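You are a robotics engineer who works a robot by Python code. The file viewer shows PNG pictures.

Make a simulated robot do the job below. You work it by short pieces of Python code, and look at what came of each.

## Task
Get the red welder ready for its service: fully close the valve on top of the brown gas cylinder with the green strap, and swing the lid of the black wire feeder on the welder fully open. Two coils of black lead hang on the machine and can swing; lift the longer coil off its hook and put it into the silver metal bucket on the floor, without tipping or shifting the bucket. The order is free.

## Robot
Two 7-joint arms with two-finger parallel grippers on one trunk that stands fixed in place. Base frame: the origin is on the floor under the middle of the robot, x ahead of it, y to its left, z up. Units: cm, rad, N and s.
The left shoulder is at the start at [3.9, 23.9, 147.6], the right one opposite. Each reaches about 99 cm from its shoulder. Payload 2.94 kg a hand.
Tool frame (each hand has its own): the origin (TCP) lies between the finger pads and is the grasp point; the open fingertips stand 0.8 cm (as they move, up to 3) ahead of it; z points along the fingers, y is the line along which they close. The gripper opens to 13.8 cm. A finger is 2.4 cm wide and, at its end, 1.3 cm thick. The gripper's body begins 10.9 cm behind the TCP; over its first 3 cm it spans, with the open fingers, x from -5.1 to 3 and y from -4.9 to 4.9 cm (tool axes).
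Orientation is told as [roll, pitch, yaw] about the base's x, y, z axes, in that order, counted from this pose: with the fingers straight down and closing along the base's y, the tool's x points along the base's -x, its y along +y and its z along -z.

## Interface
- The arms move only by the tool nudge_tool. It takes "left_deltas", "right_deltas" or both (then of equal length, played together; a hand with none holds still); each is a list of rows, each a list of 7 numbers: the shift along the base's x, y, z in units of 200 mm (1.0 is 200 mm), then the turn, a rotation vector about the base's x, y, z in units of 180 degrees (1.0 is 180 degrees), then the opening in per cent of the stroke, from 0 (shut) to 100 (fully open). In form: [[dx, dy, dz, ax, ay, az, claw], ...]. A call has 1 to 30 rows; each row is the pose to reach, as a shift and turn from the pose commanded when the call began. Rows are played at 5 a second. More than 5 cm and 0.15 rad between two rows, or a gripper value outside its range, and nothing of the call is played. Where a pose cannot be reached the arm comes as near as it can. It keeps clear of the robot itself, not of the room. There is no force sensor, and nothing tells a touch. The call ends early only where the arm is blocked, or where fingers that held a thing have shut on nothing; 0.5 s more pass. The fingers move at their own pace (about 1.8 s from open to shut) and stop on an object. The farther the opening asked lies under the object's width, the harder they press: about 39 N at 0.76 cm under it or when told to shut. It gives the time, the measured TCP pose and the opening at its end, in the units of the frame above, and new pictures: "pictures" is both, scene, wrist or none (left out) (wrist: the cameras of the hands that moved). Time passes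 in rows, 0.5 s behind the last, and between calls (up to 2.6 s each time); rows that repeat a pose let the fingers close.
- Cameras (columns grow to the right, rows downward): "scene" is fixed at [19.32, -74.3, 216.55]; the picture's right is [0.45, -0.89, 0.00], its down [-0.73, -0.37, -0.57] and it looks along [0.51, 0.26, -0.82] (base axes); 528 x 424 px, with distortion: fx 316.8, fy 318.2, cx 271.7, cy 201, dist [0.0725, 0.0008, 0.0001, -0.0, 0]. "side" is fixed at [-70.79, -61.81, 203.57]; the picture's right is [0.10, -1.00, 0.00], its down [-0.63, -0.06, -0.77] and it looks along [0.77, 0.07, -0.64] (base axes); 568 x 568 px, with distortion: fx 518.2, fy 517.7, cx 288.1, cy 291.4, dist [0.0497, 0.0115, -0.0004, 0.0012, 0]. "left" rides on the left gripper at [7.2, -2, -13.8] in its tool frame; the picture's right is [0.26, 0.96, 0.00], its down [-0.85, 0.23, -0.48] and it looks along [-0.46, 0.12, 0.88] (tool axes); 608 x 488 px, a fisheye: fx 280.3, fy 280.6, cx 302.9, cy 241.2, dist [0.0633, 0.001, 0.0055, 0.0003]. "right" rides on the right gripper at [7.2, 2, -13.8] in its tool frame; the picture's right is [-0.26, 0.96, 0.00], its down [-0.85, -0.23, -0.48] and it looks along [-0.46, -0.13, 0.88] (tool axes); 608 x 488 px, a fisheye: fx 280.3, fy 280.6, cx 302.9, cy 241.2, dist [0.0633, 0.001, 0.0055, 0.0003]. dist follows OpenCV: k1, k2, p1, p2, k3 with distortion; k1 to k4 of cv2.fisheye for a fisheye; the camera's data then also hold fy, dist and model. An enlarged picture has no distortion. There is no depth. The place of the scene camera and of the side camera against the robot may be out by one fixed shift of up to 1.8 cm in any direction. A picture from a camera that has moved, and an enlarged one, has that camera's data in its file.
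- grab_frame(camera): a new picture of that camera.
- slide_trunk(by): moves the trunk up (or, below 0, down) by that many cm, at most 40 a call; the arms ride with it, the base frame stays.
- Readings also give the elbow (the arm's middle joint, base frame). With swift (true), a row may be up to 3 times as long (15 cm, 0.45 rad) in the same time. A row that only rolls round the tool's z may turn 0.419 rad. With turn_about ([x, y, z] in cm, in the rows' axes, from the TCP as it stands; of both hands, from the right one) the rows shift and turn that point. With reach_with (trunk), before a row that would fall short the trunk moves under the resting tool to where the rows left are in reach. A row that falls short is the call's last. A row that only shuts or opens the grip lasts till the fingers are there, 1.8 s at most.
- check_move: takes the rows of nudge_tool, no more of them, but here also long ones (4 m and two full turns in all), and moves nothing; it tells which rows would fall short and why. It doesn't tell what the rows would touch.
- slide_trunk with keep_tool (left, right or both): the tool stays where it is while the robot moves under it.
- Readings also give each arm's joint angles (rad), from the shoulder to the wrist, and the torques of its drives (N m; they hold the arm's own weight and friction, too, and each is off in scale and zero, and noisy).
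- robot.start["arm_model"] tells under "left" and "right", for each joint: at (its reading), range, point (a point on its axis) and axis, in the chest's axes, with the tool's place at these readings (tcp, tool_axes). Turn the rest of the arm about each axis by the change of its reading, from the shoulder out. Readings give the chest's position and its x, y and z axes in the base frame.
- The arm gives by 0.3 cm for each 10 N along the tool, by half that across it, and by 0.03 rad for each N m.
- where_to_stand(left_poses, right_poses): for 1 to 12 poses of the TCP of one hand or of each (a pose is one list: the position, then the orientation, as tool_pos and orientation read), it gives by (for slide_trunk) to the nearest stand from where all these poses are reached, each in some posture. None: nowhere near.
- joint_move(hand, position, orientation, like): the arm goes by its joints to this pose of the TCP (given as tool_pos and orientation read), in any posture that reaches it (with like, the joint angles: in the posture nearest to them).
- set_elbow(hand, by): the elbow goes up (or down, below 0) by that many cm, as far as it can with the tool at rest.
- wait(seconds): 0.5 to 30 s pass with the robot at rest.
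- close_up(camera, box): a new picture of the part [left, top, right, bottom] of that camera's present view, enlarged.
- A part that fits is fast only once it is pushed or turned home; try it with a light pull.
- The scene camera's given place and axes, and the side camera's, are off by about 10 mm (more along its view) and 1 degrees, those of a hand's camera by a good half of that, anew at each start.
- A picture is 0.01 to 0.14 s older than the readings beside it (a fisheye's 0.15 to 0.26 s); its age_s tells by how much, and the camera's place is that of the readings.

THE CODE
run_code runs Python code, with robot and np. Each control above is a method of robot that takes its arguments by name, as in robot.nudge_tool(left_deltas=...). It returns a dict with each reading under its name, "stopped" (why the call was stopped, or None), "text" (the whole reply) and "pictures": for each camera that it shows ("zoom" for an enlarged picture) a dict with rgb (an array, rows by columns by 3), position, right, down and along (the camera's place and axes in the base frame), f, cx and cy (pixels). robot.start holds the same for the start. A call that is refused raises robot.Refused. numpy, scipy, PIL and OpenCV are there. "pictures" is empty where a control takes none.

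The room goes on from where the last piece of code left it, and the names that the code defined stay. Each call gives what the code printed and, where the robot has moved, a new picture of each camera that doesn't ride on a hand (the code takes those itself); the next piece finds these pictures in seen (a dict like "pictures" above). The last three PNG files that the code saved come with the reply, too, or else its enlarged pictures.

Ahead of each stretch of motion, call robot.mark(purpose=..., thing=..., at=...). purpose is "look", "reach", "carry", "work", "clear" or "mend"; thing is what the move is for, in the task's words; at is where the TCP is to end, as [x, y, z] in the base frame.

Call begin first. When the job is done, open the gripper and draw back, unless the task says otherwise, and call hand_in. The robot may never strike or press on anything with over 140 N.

Request:
begin()

```text
The code runs in /workdir/runs/start0.
time_s: 0.0
left_tool_pos: [51.13, -0.93, 161.04]
left_orientation: [0.0, -0.001, -0.001]
left_grip_width: 13.8
left_joint angles: [2.22, 0.63, -1.232, 1.223, 2.199, -1.955, 1.244]
left_joint torques: [22.62, 9.48, 7.62, -3.96, -1.16, 0.12, -0.06]
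left_elbow: [32.28, 25.87, 172.11]
right_tool_pos: [34.94, -47.41, 169.2]
right_orientation: [-0.001, -0.001, 0.0]
right_grip_width: 13.78
right_joint angles: [2.515, 0.291, 1.515, 1.445, 0.648, 2.011, 1.609]
right_joint torques: [15.37, 0.08, -6.66, -5.89, 1.05, -0.03, -0.1]
right_elbow: [25.19, -17.4, 178.1]
trunk travel left (down, up): [-61.3, 12.1]
chest position: [0.05, 0.12, 144.21]
chest axes: [[1.0, -0.0002, -0.0036], [0.0002, 1.0, 0.0002], [0.0036, -0.0002, 1.0]]
at 0 s; pictures: scene, side
```

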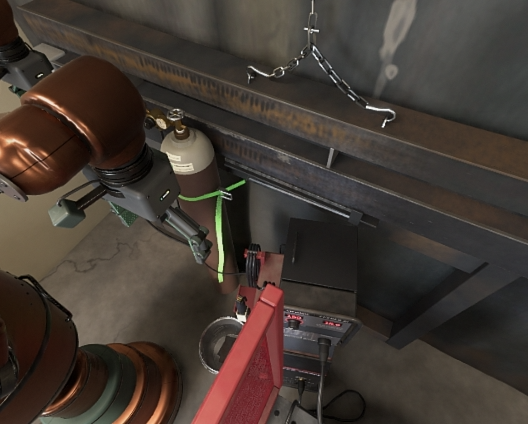

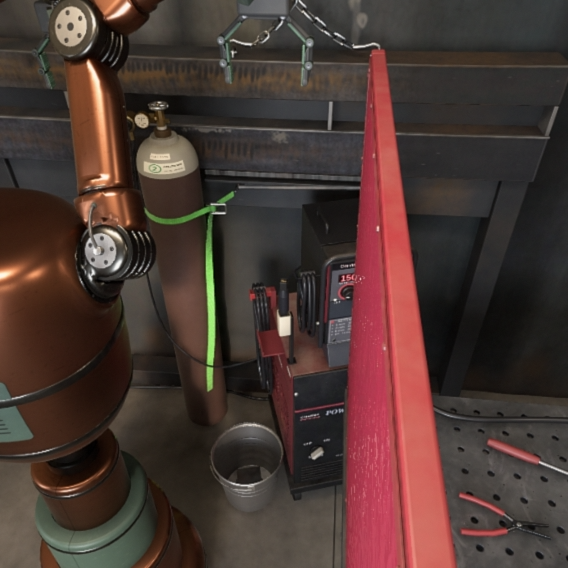

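```python
from PIL import Image
import cv2, json
print(robot.start.keys())
print(robot.start['arm_model'])
def save(p,name,scale=1):
    im=Image.fromarray(p['rgb'])
    if scale!=1: im=im.resize((int(im.width*scale),int(im.height*scale)),Image.LANCZOS)
    im.save(name)
r=robot.grab_frame(camera='left'); L0=r['pictures']['left']; save(L0,'L0.png',1.5)
print({k:v for k,v in L0.items() if k!='rgb'})
r=robot.grab_frame(camera='right'); R0=r['pictures']['right']; save(R0,'R0.png',1.5)
print({k:v for k,v in R0.items() if k!='rgb'})
print(r['text'])
```

```text
dict_keys(['stopped', 'text', 'time_s', 'left_tool_pos', 'left_orientation', 'left_grip_width', 'left_joint angles', 'left_joint torques', 'left_elbow', 'right_tool_pos', 'right_orientation', 'right_grip_width', 'right_joint angles', 'right_joint torques', 'right_elbow', 'trunk travel left (down, up)', 'chest position', 'chest axes', 'pictures', 'arm_model'])
{'left': {'at': [2.21971, 0.63076, -1.2315, 1.22313, 2.19877, -1.9539, 1.24425], 'range': [[-1.15192, 2.96706], [-0.40143, 2.56563], [-2.56563, 2.56563], [0.03491, 2.51327], [-2.86234, 2.86234], [-2.00713, 2.00713], [-3.00197, 3.00197]], 'point': [[1.96, 17.52, 0.01], [3.7, 23.87, 3.36], [12.16, 25.46, 10.57], [32.04, 26.05, 27.93], [37.53, 17.82, 33.82], [50.7, -0.71, 42.66], [50.72, -0.71, 37.16]], 'axis': [[0.0001, -0.9554, -0.2954], [-0.6045, -0.2353, 0.761], [-0.7534, -0.1414, -0.6422], [0.6562, -0.0981, -0.7482], [-0.2969, 0.878, -0.3755], [-0.9469, -0.3215, -0.0031], [-0.0035, 0.0007, 1.0]], 'slides': [False, False, False, False, False, False, False], 'tcp': [50.79, -0.72, 16.96], 'tool_axes': [[-1.0, -0.0007, -0.0035], [-0.0007, 1.0, -0.0007], [0.0035, -0.0007, -1.0]]}, 'right': {'at': [2.51537, 0.29199, 1.51477, 1.44566, 0.64734, 2.00992, 1.60937], 'range':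 [[-1.15192, 2.96706], [-0.40143, 2.56563], [-2.56563, 2.56563], [0.03491, 2.51327], [-2.86234, 2.86234], [-2.00713, 2.00713], [-3.00197, 3.00197]], 'point': [[1.96, -17.47, 0.02], [3.24, -23.7, 3.8], [9.82, -20.92, 12.47], [25.05, -17.43, 33.75], [27.27, -26.28, 40.76], [34.58, -47.27, 50.81], [34.6, -47.28, 45.31]], 'axis': [[-0.0001, -0.9553, 0.2957], [0.8104, -0.1733, -0.5597], [0.5859, 0.2471, 0.7718], [0.8094, -0.2264, -0.5419], [0.0326, -0.904, 0.4264], [0.9993, 0.0382, 0.0045], [0.0046, -0.0011, -1.0]], 'slides': [False, False, False, False, False, False, False], 'tcp': [34.69, -47.3, 25.11], 'tool_axes': [[-1.0, 0.0003, -0.0046], [0.0003, 1.0, -0.0011], [0.0046, -0.0011, -1.0]]}}
{'position': array([ 43.75,  -2.82, 174.84]), 'right': array([-2.630e-01,  9.648e-01, -9.000e-04]), 'down': array([0.8486, 0.2318, 0.4755]), 'along': array([ 0.459 ,  0.1243, -0.8797]), 'f': 280.3, 'cx': 302.9, 'cy': 241.2, 'fy': 280.6, 'dist': array([0.0633, 0.001 , 0.0055, 0.0003]), 'model': 'fisheye', 'age_s': 0.23}
{'position': array([ 27.69, -45.33, 183.06]), 'right': array([ 2.639e-01,  9.645e-01, -6.000e-04]), 'down': array([ 0.8474, -0.2316,  0.4777]), 'along': array([ 0.4606, -0.1266, -0.8785]), 'f': 280.3, 'cx': 302.9, 'cy': 241.2, 'fy': 280.6, 'dist': array([0.0633, 0.001 , 0.0055, 0.0003]), 'model': 'fisheye', 'age_s': 0.181}
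taken
at 0 s; pictures: L0.png, R0.png
```

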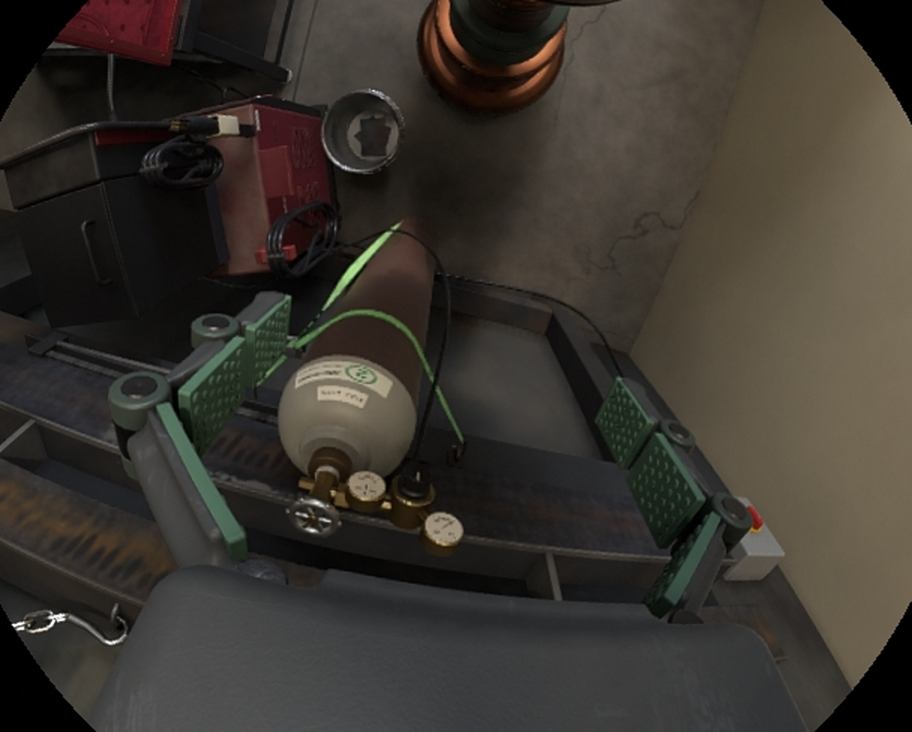

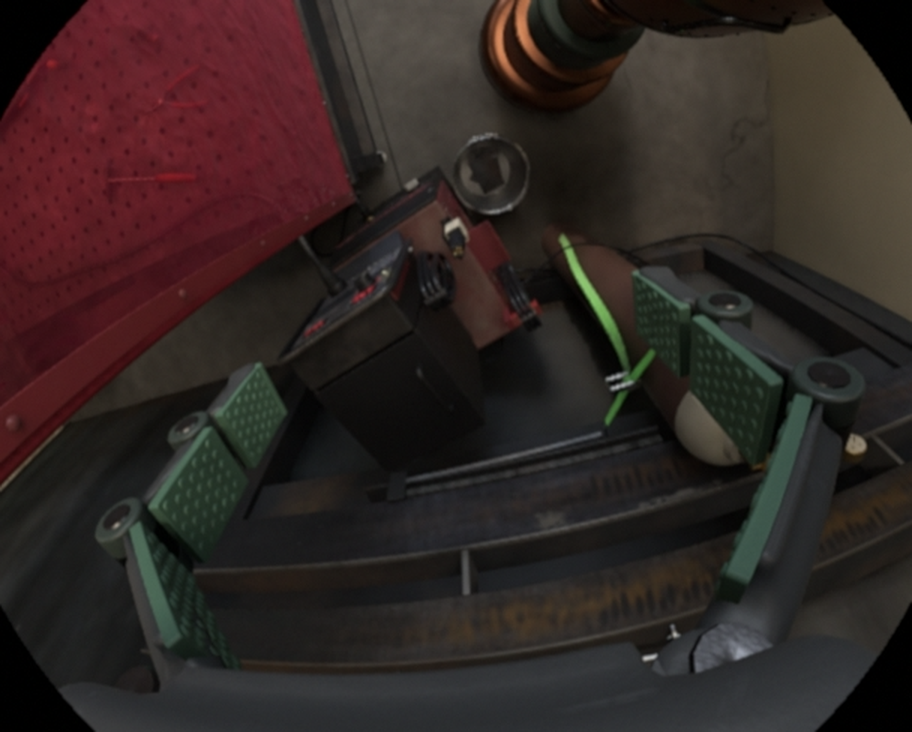

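```python
def zoom(cam,box,name,gain=None,scale=1):
    r=robot.close_up(camera=cam,box=box); p=r['pictures']['zoom']
    a=p['rgb']
    if gain: a=(255*(a/255.)**gain).astype(np.uint8)
    im=Image.fromarray(a)
    if scale!=1: im=im.resize((int(im.width*scale),int(im.height*scale)),Image.LANCZOS)
    im.save(name); print(name,a.shape,{k:v for k,v in p.items() if k!='rgb'})
    return p
Zs1=zoom('side',[230,180,390,400],'a.png',0.6)
Zc1=zoom('scene',[220,200,380,360],'b.png',0.6)
Zl1=zoom('left',[0,40,260,240],'c.png',0.6)
```

```text
a.png (568, 568, 3) {'position': array([-70.79, -61.81, 203.57]), 'right': array([ 0.0969, -0.9953,  0.    ]), 'down': array([-0.6346, -0.0618, -0.7703]), 'along': array([ 0.7667,  0.0746, -0.6376]), 'f': 1340.1, 'cx': 227.6, 'cy': 287.4, 'age_s': 0.128}
b.png (425, 528, 3) {'position': array([ 19.32, -74.3 , 216.55]), 'right': array([ 0.4541, -0.8909,  0.    ]), 'down': array([-0.7301, -0.3721, -0.5732]), 'along': array([ 0.5107,  0.2603, -0.8194]), 'f': 860.7, 'cx': 188.1, 'cy': 2.6, 'age_s': 0.103}
c.png (608, 608, 3) {'position': array([ 43.75,  -2.82, 174.84]), 'right': array([-2.630e-01,  9.648e-01, -9.000e-04]), 'down': array([0.8486, 0.2318, 0.4755]), 'along': array([ 0.459 ,  0.1243, -0.8797]), 'f': 284.1, 'cx': 609.1, 'cy': 609.1, 'age_s': 0.23}
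at 0 s; pictures: a.png, b.png, c.png
```

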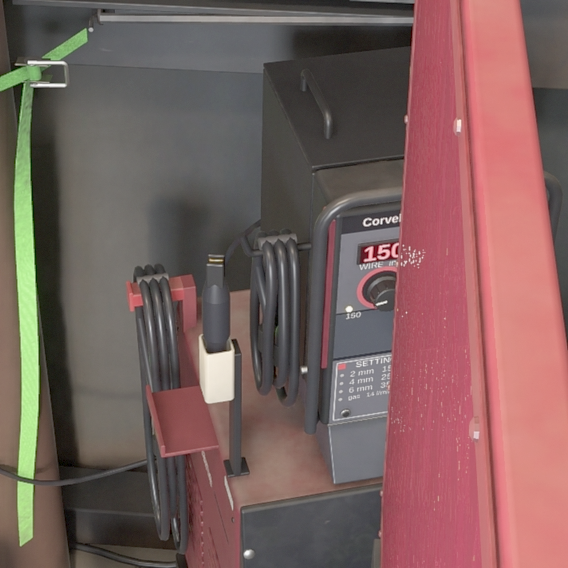

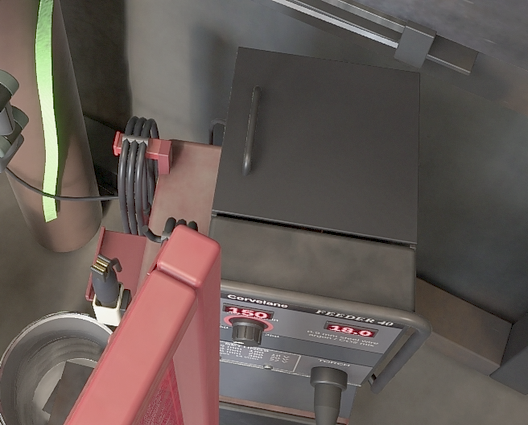

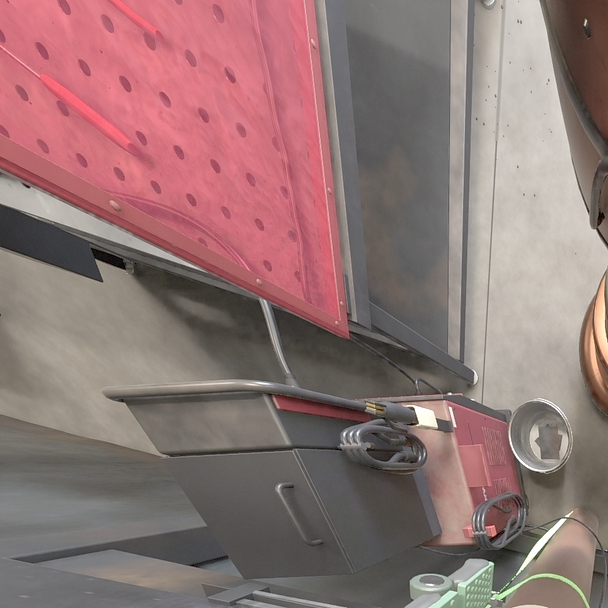

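```python
Zs2=zoom('side',[115,80,205,170],'a.png',0.7,1.5)
Zc2=zoom('scene',[135,90,215,154],'b.png',0.7,1.5)
Zl2=zoom('left',[175,280,315,390],'c.png',0.7,1.5)
```

```text
a.png (568, 568, 3) {'position': array([-70.79, -61.81, 203.57]), 'right': array([ 0.0969, -0.9953,  0.    ]), 'down': array([-0.6346, -0.0618, -0.7703]), 'along': array([ 0.7667,  0.0746, -0.6376]), 'f': 3289.1, 'cx': 1090.8, 'cy': 1331.6, 'age_s': 0.128}
b.png (425, 528, 3) {'position': array([ 19.32, -74.3 , 216.55]), 'right': array([ 0.4541, -0.8909,  0.    ]), 'down': array([-0.7301, -0.3721, -0.5732]), 'along': array([ 0.5107,  0.2603, -0.8194]), 'f': 2127.5, 'cx': 904.6, 'cy': 734.4, 'age_s': 0.103}
c.png (608, 608, 3) {'position': array([ 43.75,  -2.82, 174.84]), 'right': array([-2.630e-01,  9.648e-01, -9.000e-04]), 'down': array([0.8486, 0.2318, 0.4755]), 'along': array([ 0.459 ,  0.1243, -0.8797]), 'f': 1059.9, 'cx': 558.1, 'cy': -94.2, 'age_s': 0.23}
at 0 s; pictures: a.png, b.png, c.png
```

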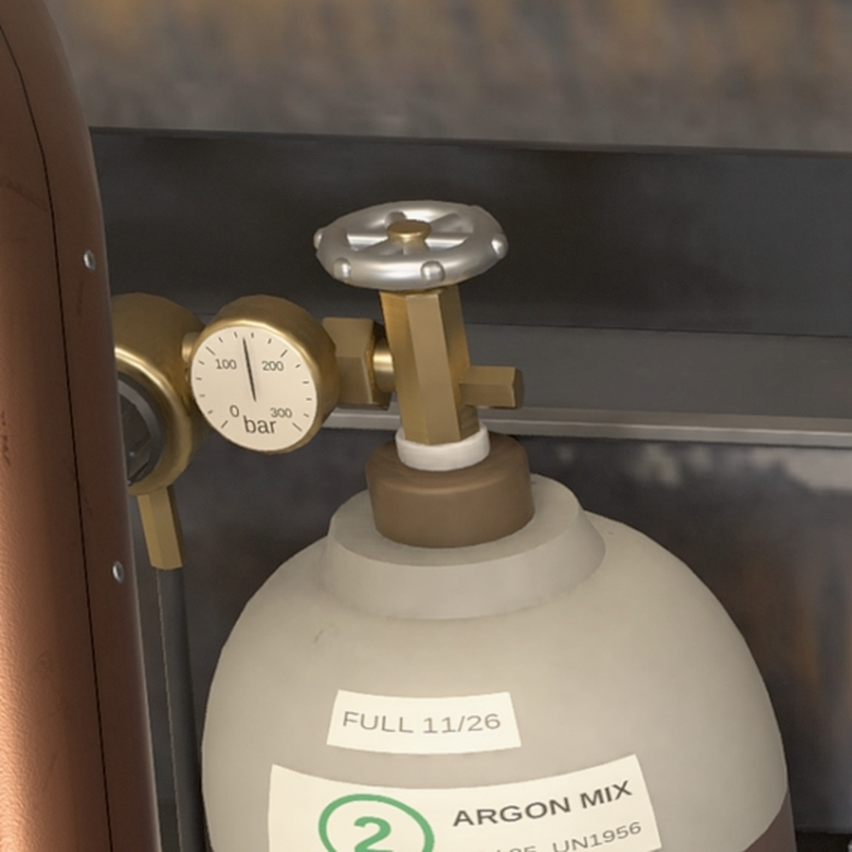

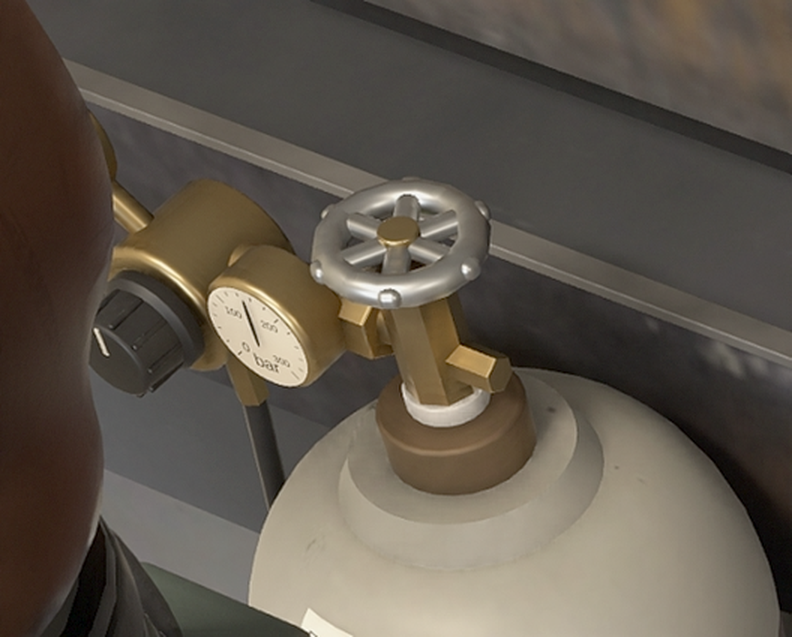

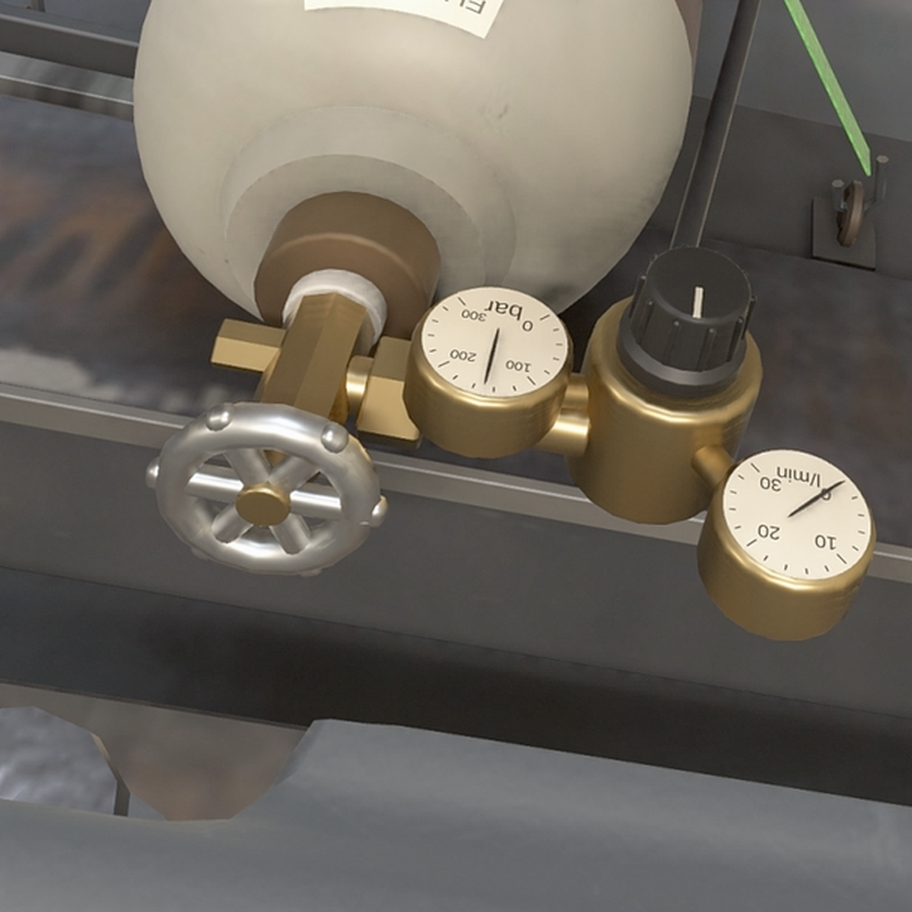

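```python
from scipy.spatial.transform import Rotation as Rot
def camR(p): return np.array([p['right'],p['down'],p['along']],float).T
def ray(p,u,v,s=1):
    u=(u+0.5)/s-0.5; v=(v+0.5)/s-0.5
    fy=p.get('fy',p['f'])
    K=np.array([[p['f'],0,p['cx']],[0,fy,p['cy']],[0,0,1]])
    pt=np.array([[[u,v]]],float)
    if p.get('model')=='fisheye': x,y=cv2.fisheye.undistortPoints(pt,K,np.array(p['dist'],float))[0,0]
    elif 'dist' in p: x,y=cv2.undistortPoints(pt,K,np.array(p['dist'],float))[0,0]
    else: x,y=(u-p['cx'])/p['f'],(v-p['cy'])/fy
    d=camR(p)@np.array([x,y,1]); return np.array(p['position'],float),d/np.linalg.norm(d)
def proj(p,X,s=1):
    X=np.atleast_2d(np.array(X,float)); c=(X-p['position'])@camR(p)
    fy=p.get('fy',p['f'])
    K=np.array([[p['f'],0,p['cx']],[0,fy,p['cy']],[0,0,1]])
    if p.get('model')=='fisheye': uv=cv2.fisheye.projectPoints(c[None],np.zeros(3),np.zeros(3),K,np.array(p['dist'],float))[0][0]
    else: uv=cv2.projectPoints(c,np.zeros(3),np.zeros(3),K,np.array(p.get('dist',np.zeros(5)),float))[0][:,0]
    return (uv+0.5)*s-0.5
def tri(*rays):
    A=np.zeros((3,3));b=np.zeros(3)
    for o,d in rays:
        M=np.eye(3)-np.outer(d,d);A+=M;b+=M@o
    X=np.linalg.solve(A,b)
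    return X.round(2),[round(float(np.linalg.norm(np.cross(X-o,d))),2) for o,d in rays]
def onz(r,z):
    o,d=r; return (o+d*(z-o[2])/d[2]).round(2)
np.set_printoptions(suppress=True,precision=3,linewidth=150)
print('hub',tri(ray(Zs2,408,229,1.5),ray(Zc2,398,230,1.5),ray(Zl2,263,507,1.5)))
print('gauge',tri(ray(Zs2,253,388,1.5),ray(Zc2,256,337,1.5),ray(Zl2,495,341,1.5)))
H=tri(ray(Zs2,408,229,1.5),ray(Zc2,398,230,1.5),ray(Zl2,263,507,1.5))[0]
for uv in [(147,472),(387,512),(218,418),(335,435)]: print(onz(ray(Zl2,*uv,1.5),H[2]-0.8))
Zr1=zoom('right',[180,130,380,330],'a.png',0.55,1.5)
Zl3=zoom('left',[80,50,240,210],'b.png',0.55,1.5)
Zs3=zoom('side',[230,260,340,400],'c.png',0.55,1.5)
```

```text
hub (array([ 79.66,  -8.21, 147.32]), [0.22, 0.33, 0.24])
gauge (array([ 76.48,  -3.53, 143.38]), [0.13, 0.33, 0.28])
[ 80.39 -11.17 146.52]
[ 80.26  -5.05 146.52]
[ 77.94  -9.58 146.52]
[ 77.78  -6.69 146.52]
a.png (608, 608, 3) {'position': array([ 27.69, -45.33, 183.06]), 'right': array([ 0.264,  0.965, -0.001]), 'down': array([ 0.847, -0.232,  0.478]), 'along': array([ 0.461, -0.127, -0.878]), 'f': 778.1, 'cx': 378.0, 'cy': 340.5, 'age_s': 0.181}
b.png (608, 608, 3) {'position': array([ 43.75,  -2.82, 174.84]), 'right': array([-0.263,  0.965, -0.001]), 'down': array([0.849, 0.232, 0.475]), 'along': array([ 0.459,  0.124, -0.88 ]), 'f': 670.1, 'cx': 760.8, 'cy': 667.7, 'age_s': 0.23}
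c.png (568, 568, 3) {'position': array([-70.79, -61.81, 203.57]), 'right': array([ 0.097, -0.995,  0.   ]), 'down': array([-0.635, -0.062, -0.77 ]), 'along': array([ 0.767,  0.075, -0.638]), 'f': 2103.6, 'cx': 296.7, 'cy': 127.3, 'age_s': 0.128}
at 0 s; pictures: a.png, b.png, c.png
```

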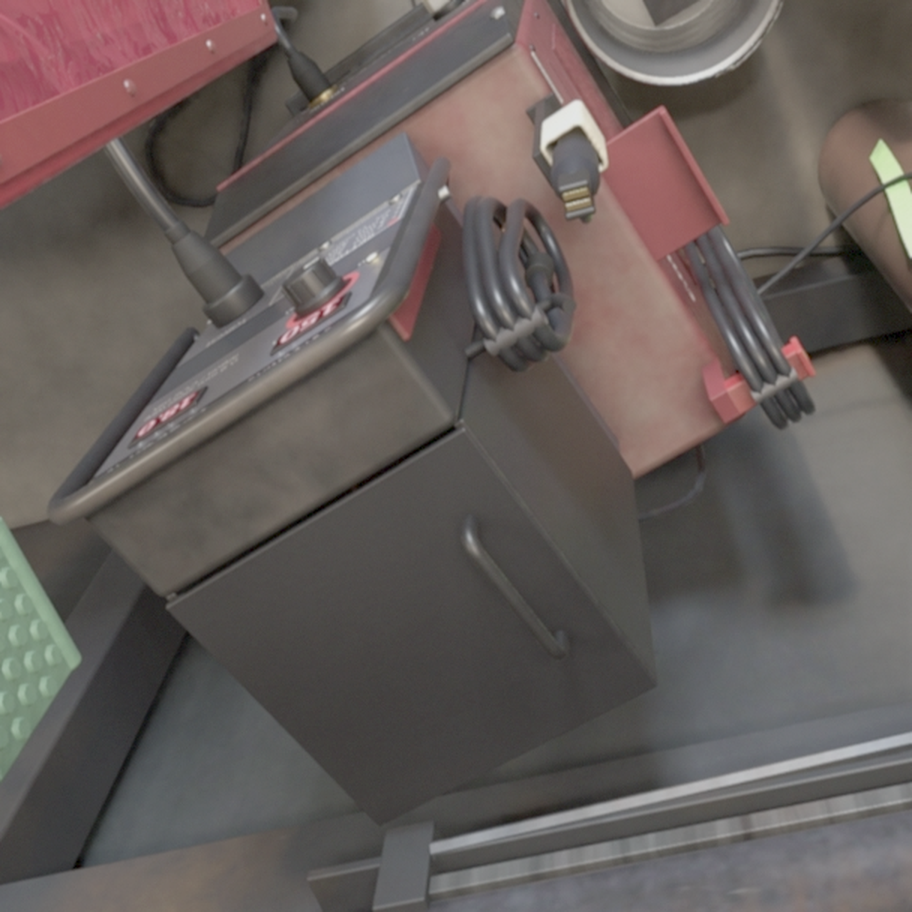

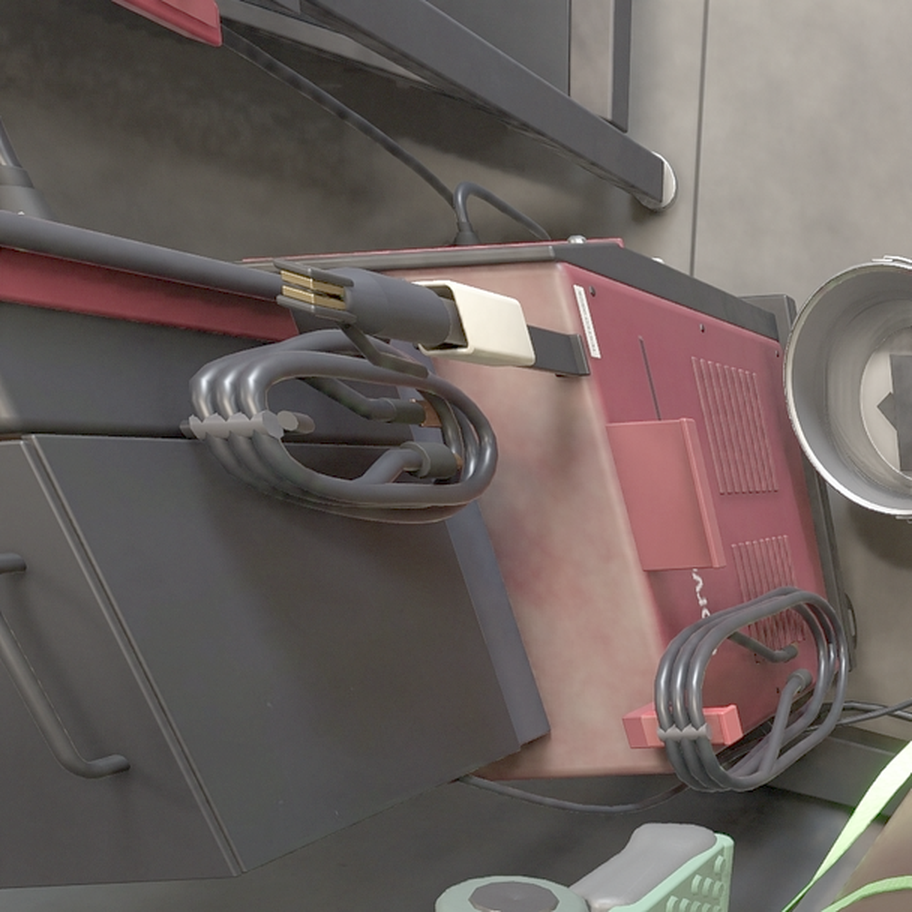

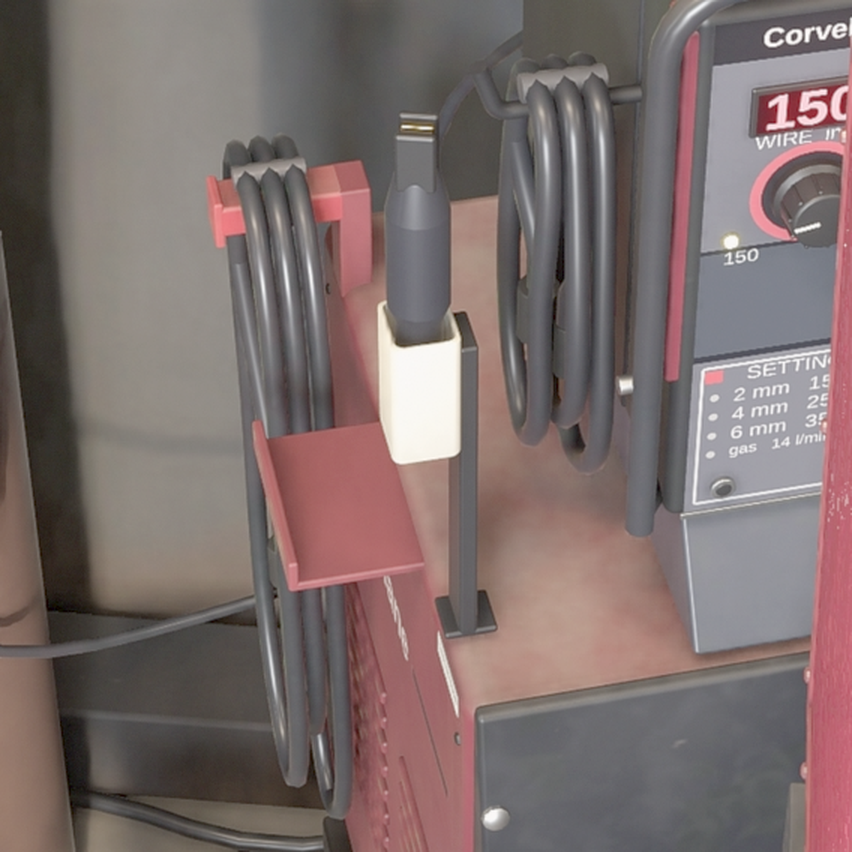

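```python
print('tieA',tri(ray(Zs3,268,168,1.5),ray(Zl3,682,734,1.5),ray(Zr1,776,385,1.5),ray(Zc1,135,140)))
print('tieB',tri(ray(Zs3,562,75,1.5),ray(Zl3,236,425,1.5),ray(Zr1,514,332,1.5)))
print('botA',tri(ray(Zs3,315,800,1.5),ray(Zl3,845,650,1.5)))
print('botB',tri(ray(Zs3,560,450,1.5),ray(Zl3,490,455,1.5)))
print('lid FL',tri(ray(Zs1,313,168),ray(Zl3,28,440,1.5),ray(Zr1,461,427,1.5),ray(Zc1,213,211)))
print('lid BL',tri(ray(Zs1,264,64),ray(Zl3,238,875,1.5),ray(Zr1,655,685,1.5),ray(Zc1,239,47)))
print('lid FR',tri(ray(Zr1,167,604,1.5),ray(Zc1,417,243),ray(Zl1,164,458)))
print('lid BR',tri(ray(Zr1,381,826,1.5),ray(Zc1,420,72),ray(Zl1,246,577)))
print('handle F',tri(ray(Zs1,328,115),ray(Zr1,470,540,1.5),ray(Zc1,247,166),ray(Zl1,279,487)))
print('handle B',tri(ray(Zs1,305,74),ray(Zr1,560,652,1.5),ray(Zc1,256,90),ray(Zl1,309,542)))
Zs4=zoom('side',[195,410,305,520],'a.png',0.7,1.5)
Zl4=zoom('left',[205,50,280,125],'b.png',0.6,1.5)
Zr4=zoom('right',[290,80,365,155],'c.png',0.6,1.5)
```

```text
tieA (array([ 73.66, -37.14,  83.81]), [0.46, 1.96, 1.52, 0.94])
tieB (array([ 55.1 , -55.67, 106.12]), [0.69, 1.2, 1.7])
botA (array([ 78.85, -38.02,  20.3 ]), [0.53, 0.53])
botB (array([ 57.92, -55.96,  78.14]), [0.16, 0.16])
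lid FL (array([ 56.78, -59.29, 115.23]), [0.68, 1.44, 1.36, 0.77])
lid BL (array([ 79.73, -51.98, 115.33]), [0.59, 1.25, 1.24, 0.73])
lid FR (array([ 64.56, -83.42, 114.31]), [1.36, 0.89, 1.58])
lid BR (array([ 87.62, -75.98, 114.52]), [1.01, 0.74, 1.16])
handle F (array([ 63.2 , -60.66, 118.21]), [0.88, 1.2, 1.07, 1.54])
handle B (array([ 73.18, -57.41, 118.05]), [0.54, 1.12, 0.79, 1.26])
a.png (568, 568, 3) {'position': array([-70.79, -61.81, 203.57]), 'right': array([ 0.097, -0.995,  0.   ]), 'down': array([-0.635, -0.062, -0.77 ]), 'along': array([ 0.767,  0.075, -0.638]), 'f': 2686.0, 'cx': 480.9, 'cy': -610.1, 'age_s': 0.128}
b.png (608, 608, 3) {'position': array([ 43.75,  -2.82, 174.84]), 'right': array([-0.263,  0.965, -0.001]), 'down': array([0.849, 0.232, 0.475]), 'along': array([ 0.459,  0.124, -0.88 ]), 'f': 1616.3, 'cx': 709.3, 'cy': 1311.1, 'age_s': 0.23}
c.png (608, 608, 3) {'position': array([ 27.69, -45.33, 183.06]), 'right': array([ 0.264,  0.965, -0.001]), 'down': array([ 0.847, -0.232,  0.478]), 'along': array([ 0.461, -0.127, -0.878]), 'f': 1869.3, 'cx': 120.1, 'cy': 1197.5, 'age_s': 0.181}
at 0 s; pictures: a.png, b.png, c.png
```

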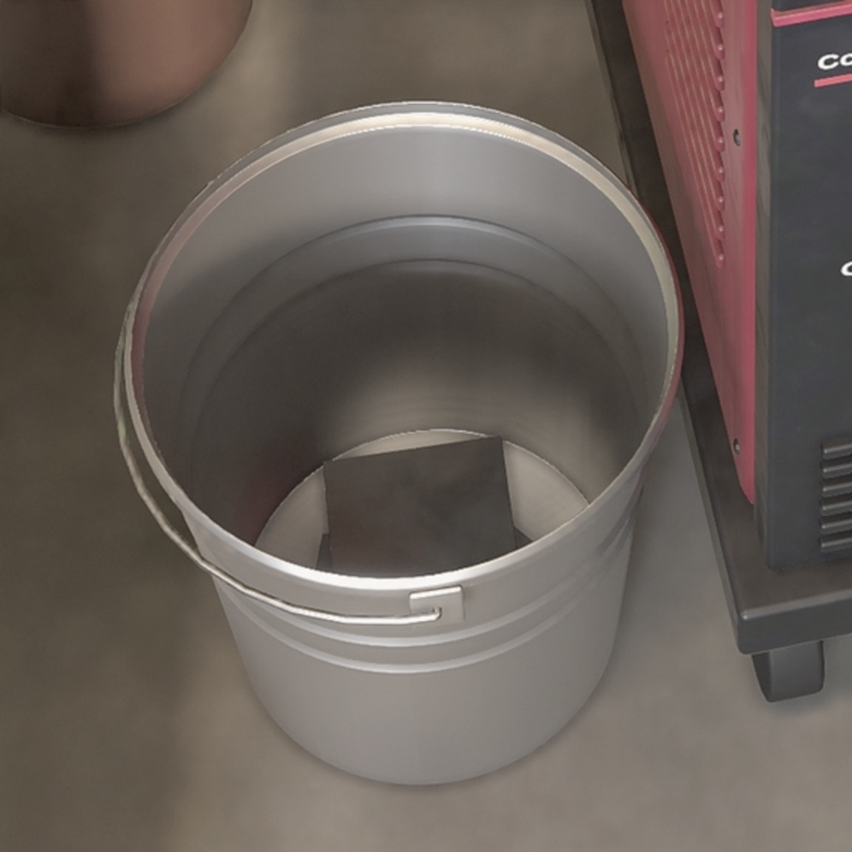

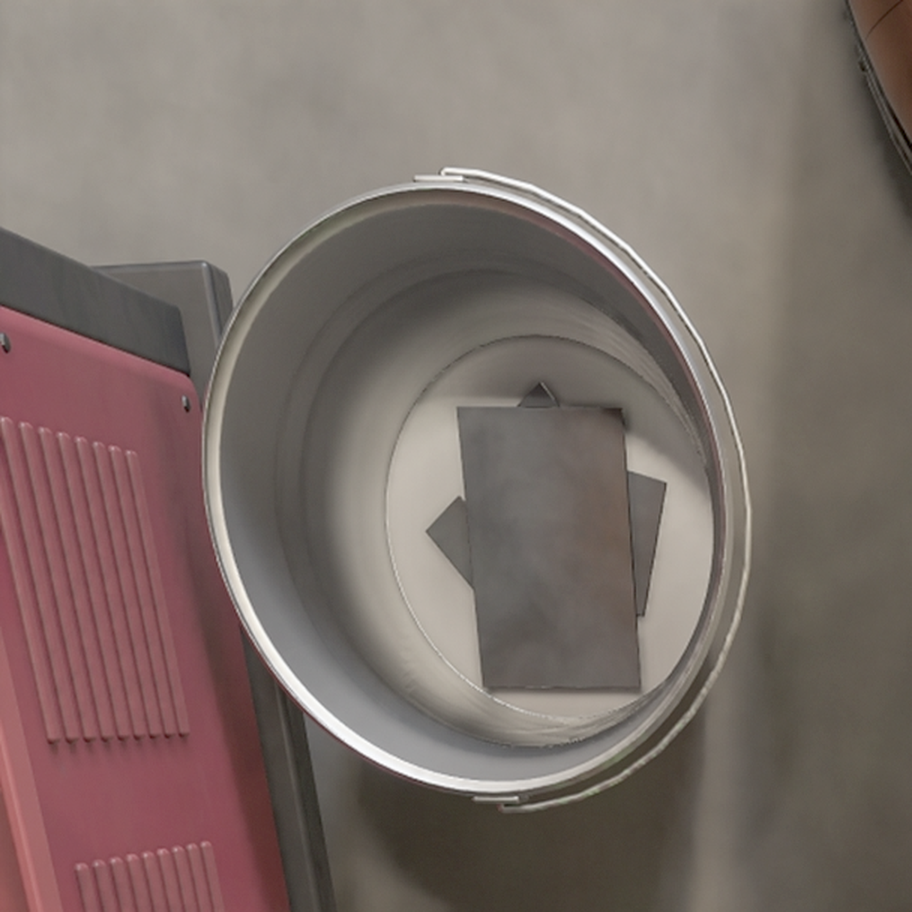

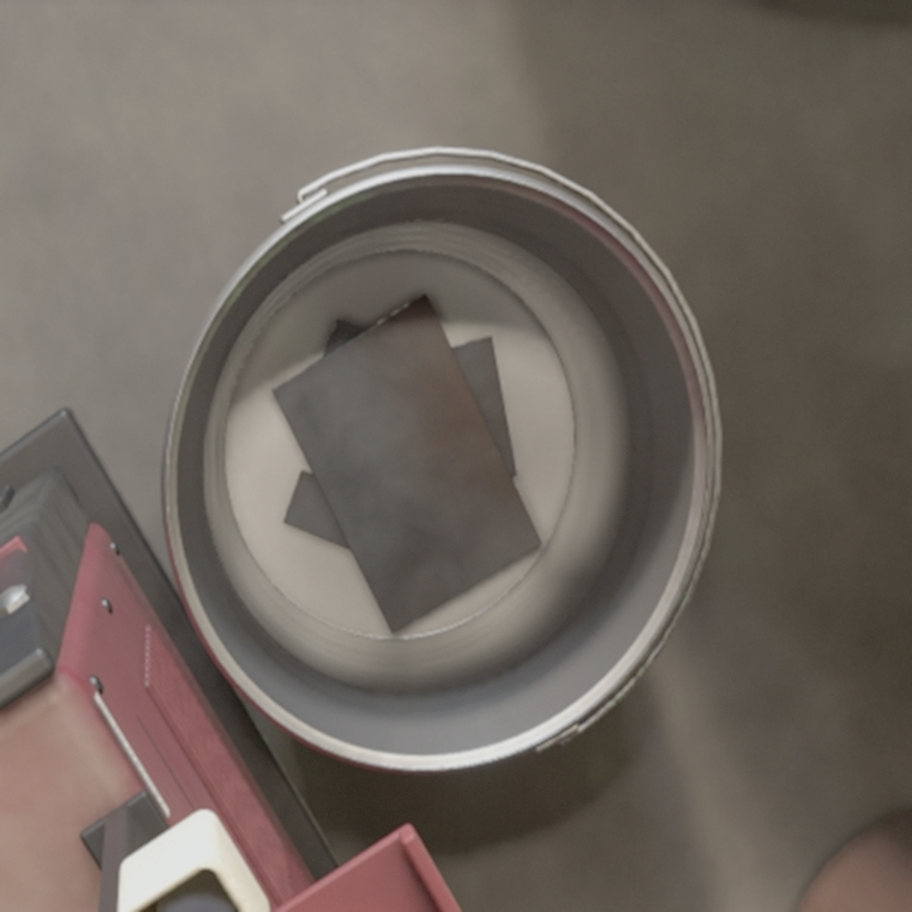

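```python
Zs5=zoom('side',[205,0,395,110],'a.png',0.7,1.6)
Zc5=zoom('scene',[95,180,225,280],'b.png',0.7,1.8)
Zc6=zoom('scene',[225,235,305,325],'c.png',0.6,1.8)
```

```text
a.png (568, 568, 3) {'position': array([-70.79, -61.81, 203.57]), 'right': array([ 0.097, -0.995,  0.   ]), 'down': array([-0.635, -0.062, -0.77 ]), 'along': array([ 0.767,  0.075, -0.638]), 'f': 1562.2, 'cx': 248.7, 'cy': 865.9, 'age_s': 0.128}
b.png (425, 528, 3) {'position': array([ 19.32, -74.3 , 216.55]), 'right': array([ 0.454, -0.891,  0.   ]), 'down': array([-0.73 , -0.372, -0.573]), 'along': array([ 0.511,  0.26 , -0.819]), 'f': 1322.4, 'cx': 721.6, 'cy': 92.8, 'age_s': 0.103}
c.png (425, 528, 3) {'position': array([ 19.32, -74.3 , 216.55]), 'right': array([ 0.454, -0.891,  0.   ]), 'down': array([-0.73 , -0.372, -0.573]), 'along': array([ 0.511,  0.26 , -0.819]), 'f': 1524.3, 'cx': 295.9, 'cy': -162.8, 'age_s': 0.103}
at 0 s; pictures: a.png, b.png, c.png
```

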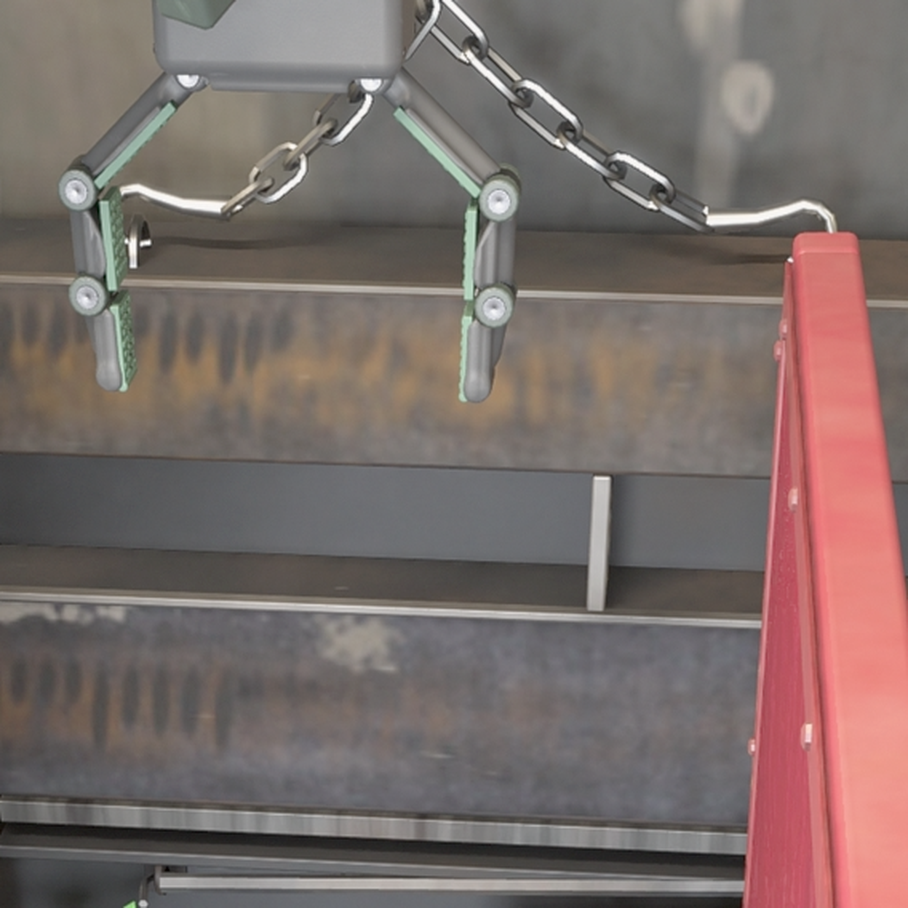

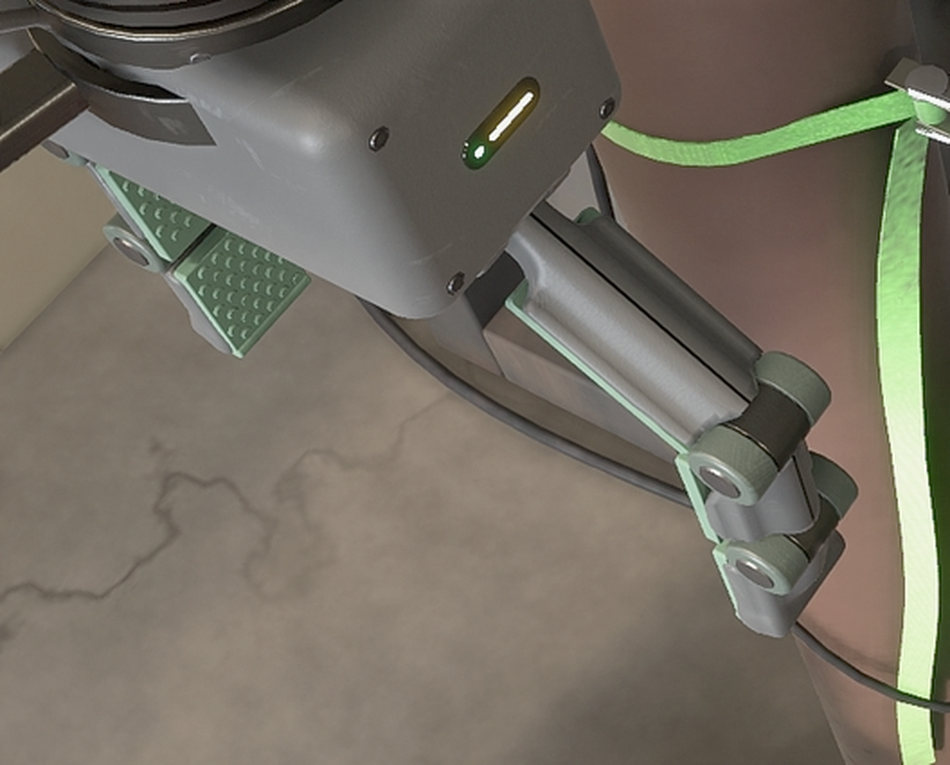

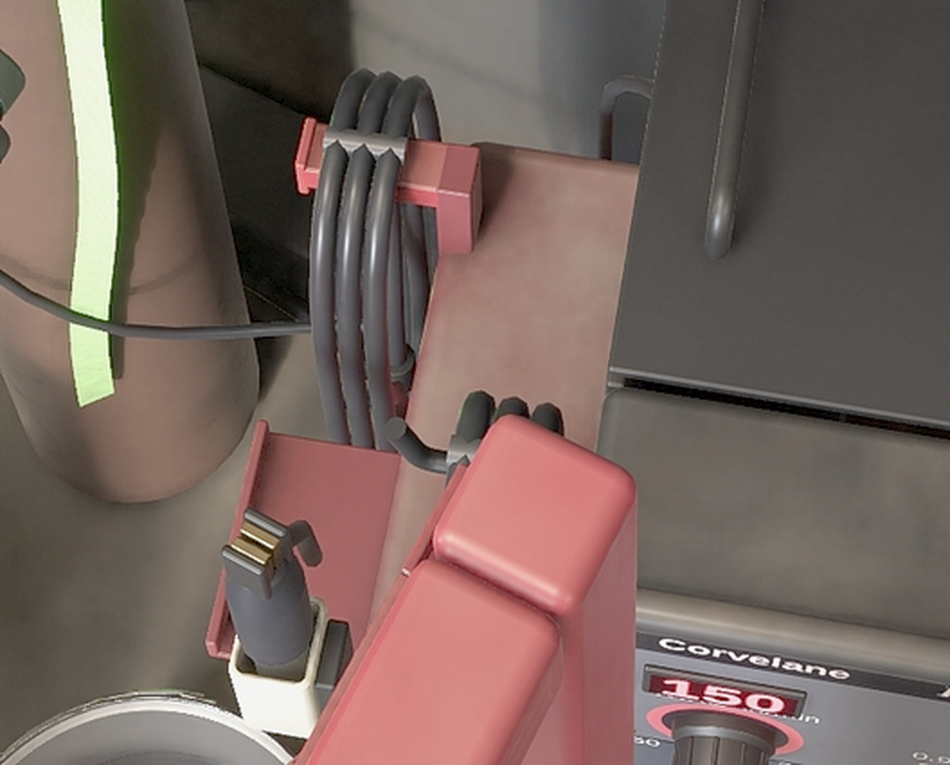

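```python
from scipy.optimize import least_squares
OBS=[]  # (name,cam,pic,u,v,s)
def ob(name,*items):
    for cam,p,u,v,s in items: OBS.append((name,cam,p,u,v,s))
ob('hub',('S',Zs2,408,229,1.5),('C',Zc2,398,230,1.5),('L',Zl2,263,507,1.5))
ob('gauge',('S',Zs2,253,388,1.5),('C',Zc2,256,337,1.5),('L',Zl2,495,341,1.5))
ob('tieA',('S',Zs3,268,168,1.5),('L',Zl3,682,734,1.5),('R',Zr1,776,385,1.5),('C',Zc6,364,143,1.8))
ob('tieB',('S',Zs3,562,75,1.5),('L',Zl3,236,425,1.5),('R',Zr1,514,332,1.5))
ob('lidFL',('S',Zs1,313,167,1),('L',Zl3,24,440,1.5),('R',Zr1,461,429,1.5),('C',Zc6,609,366,1.8))
ob('lidBL',('S',Zs1,264,64,1),('L',Zl3,235,876,1.5),('R',Zr1,655,685,1.5),('C',Zc1,239,47,1))
ob('lidFR',('R',Zr1,167,606,1.5),('C',Zc1,417,243,1),('L',Zl1,164,458,1))
ob('lidBR',('R',Zr1,381,826,1.5),('C',Zc1,420,72,1),('L',Zl1,246,577,1))
ob('pl1',('S',Zs4,324,463,1.5),('L',Zl4,639,688,1.5),('R',Zr4,540,543,1.5))
ob('pl2',('S',Zs4,500,437,1.5),('L',Zl4,483,687,1.5),('R',Zr4,392,631,1.5))
ob('pl3',('L',Zl4,457,407,1.5),('R',Zr4,273,390,1.5))
ob('pl4',('L',Zl4,623,408,1.5),('R',Zr4,426,294,1.5))
ob('cart',('S',Zs4,741,617,1.5),('L',Zl4,208,263,1.5),('R',Zr4,66,410,1.5))
ob('shN',('S',Zs3,291,565,1.5),('L',Zl3,686,419,1.5),('R',Zr1,663,108,1.5),('C',Zc6,211,641,1.8))
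ob('shF',('S',Zs3,256,422,1.5),('L',Zl3,713,566,1.5),('R',Zr1,727,222,1.5),('C',Zc6,262,421,1.8))
ob('screw',('S',Zs3,494,818,1.5),('L',Zl3,577,240,1.5),('R',Zr1,498,13,1.5))
ob('rf1',('C',Zc5,240,357,1.8),('S',Zs5,126,391,1.6),('R',R0,633,273,1.5))
ob('rf2',('C',Zc5,310,278,1.8),('R',R0,640,337,1.5))
ob('rf3',('S',Zs5,461,401,1.6),('R',R0,261,364,1.5))
ob('rf4',('R',R0,287,411,1.5))
ob('lf1',('L',L0,619,379,1.5));ob('lf2',('L',L0,596,423,1.5));ob('lf3',('L',L0,290,296,1.5));ob('lf4',('L',L0,285,352,1.5))
PRI={}
for h,T in (('r',np.array([34.94,-47.41,169.2])),('l',np.array([51.13,-0.93,161.04]))):
    for i,(dx,dy) in enumerate([(-1.3,6.95),(1.3,6.95),(-1.3,-6.95),(1.3,-6.95)]):
        PRI[f'{h}f{i+1}']=(T+[dx,dy,-0.8],np.array([.15,.15,.15]))
CORR={c:np.zeros(6) for c in 'SCLR'}
def fix(p,cam,c=None):
    c=CORR[cam] if c is None else c
    R=camR(p); R2=R@Rot.from_rotvec(c[3:]).as_matrix()
    q=dict(p); q['position']=np.array(p['position'])+R@c[:3]; q['right'],q['down'],q['along']=R2.T
    return q
def BA(verbose=True):
    names=sorted({o[0] for o in OBS})
    X0=[]
    for n in names:
        X0.append(PRI[n][0] if n in PRI else tri(*[ray(o[2],*o[3:]) for o in OBS if o[0]==n])[0])
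    loc=[np.linalg.solve(camR(o[2]),ray(o[2],*o[3:])[1]) for o in OBS]
    def res(x):
        cs={c:x[6*i:6*i+6] for i,c in enumerate('SCLR')}; X=x[24:].reshape(-1,3); r=[]
        for o,l in zip(OBS,loc):
            q=fix(o[2],o[1],cs[o[1]]); d=X[names.index(o[0])]-q['position']; d/=np.linalg.norm(d)
            e=camR(q)@l; e/=np.linalg.norm(e)
            r+=list((d-e)/(0.004 if o[0] in PRI else 0.0015))
        for c in 'SCLR':
            k=1 if c in 'SC' else 0.55
            r+=list(cs[c][:3]/(1.0*k if c in 'SC' else 0.4))+list(cs[c][3:]/(0.012*k))
        for n in PRI: r+=list((X[names.index(n)]-PRI[n][0])/PRI[n][1])
        return np.array(r)
    s=least_squares(res,np.r_[np.zeros(24),np.ravel(X0)],loss='soft_l1',f_scale=2)
    for i,c in enumerate('SCLR'): CORR[c]=s.x[6*i:6*i+6]; print(c,CORR[c])
    P={n:s.x[24:].reshape(-1,3)[i] for i,n in enumerate(names)}
    r=res(s.x)
    if verbose:
        for n in names: print(n,P[n].round(2),[(o[1],round(float(np.linalg.norm(r[3*i:3*i+3])),1)) for i,o in enumerate(OBS) if o[0]==n])
    return P
P=BA()
```

```text
S [-0.393  0.612 -0.126 -0.003  0.007 -0.001]
C [ 0.653 -0.11   0.304 -0.001  0.006 -0.004]
L [-0.11  -0.128 -0.515  0.015  0.001  0.004]
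R [ 0.256 -0.077  1.578 -0.012  0.    -0.002]
cart [ 34.99 -53.62  14.09] [('S', 0.1), ('L', 0.1), ('R', 0.2)]
gauge [ 77.57  -3.75 141.78] [('S', 0.2), ('C', 0.2), ('L', 0.1)]
hub [ 80.7   -8.59 145.95] [('S', 0.1), ('C', 0.1), ('L', 0.0)]
lf1 [ 49.9    6.04 160.28] [('L', 0.3)]
lf2 [ 52.36   6.05 160.22] [('L', 0.3)]
lf3 [ 49.84  -7.89 160.25] [('L', 0.0)]
lf4 [ 52.38  -7.89 160.21] [('L', 0.2)]
lidBL [ 80.12 -52.82 114.59] [('S', 0.5), ('L', 0.7), ('R', 0.4), ('C', 0.4)]
lidBR [ 87.67 -76.48 114.59] [('R', 0.9), ('C', 0.5), ('L', 1.4)]
lidFL [ 57.   -59.99 114.81] [('S', 0.1), ('L', 0.4), ('R', 0.6), ('C', 0.6)]
lidFR [ 64.66 -83.81 114.58] [('R', 0.3), ('C', 0.2), ('L', 0.5)]
pl1 [ 49.67 -29.14   0.33] [('S', 0.0), ('L', 0.1), ('R', 0.1)]
pl2 [ 52.15 -38.71   0.43] [('S', 0.1), ('L', 0.1), ('R', 0.1)]
pl3 [ 37.64 -42.42   1.1 ] [('L', 0.0), ('R', 0.0)]
pl4 [ 35.13 -32.79   0.74] [('L', 0.4), ('R', 0.4)]
rf1 [ 33.76 -40.46 168.44] [('C', 0.1), ('S', 0.3), ('R', 0.3)]
rf2 [ 36.28 -40.4  168.45] [('C', 0.3), ('R', 0.3)]
rf3 [ 33.68 -54.39 168.43] [('S', 0.4), ('R', 0.1)]
rf4 [ 36.05 -54.42 168.35] [('R', 0.6)]
screw [ 38.52 -54.71  67.45] [('S', 0.4), ('L', 0.5), ('R', 0.5)]
shF [ 60.55 -38.91  74.69] [('S', 0.6), ('L', 0.7), ('R', 0.5), ('C', 0.1)]
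shN [ 49.33 -42.29  74.31] [('S', 0.6), ('L', 0.3), ('R', 0.8), ('C', 0.6)]
tieA [ 74.26 -37.96  82.41] [('S', 0.1), ('L', 0.8), ('R', 0.4), ('C', 0.6)]
tieB [ 54.91 -56.28 105.55] [('S', 0.8), ('L', 0.6), ('R', 0.5)]
at 0 s; pictures: none, as the robot has not moved
```

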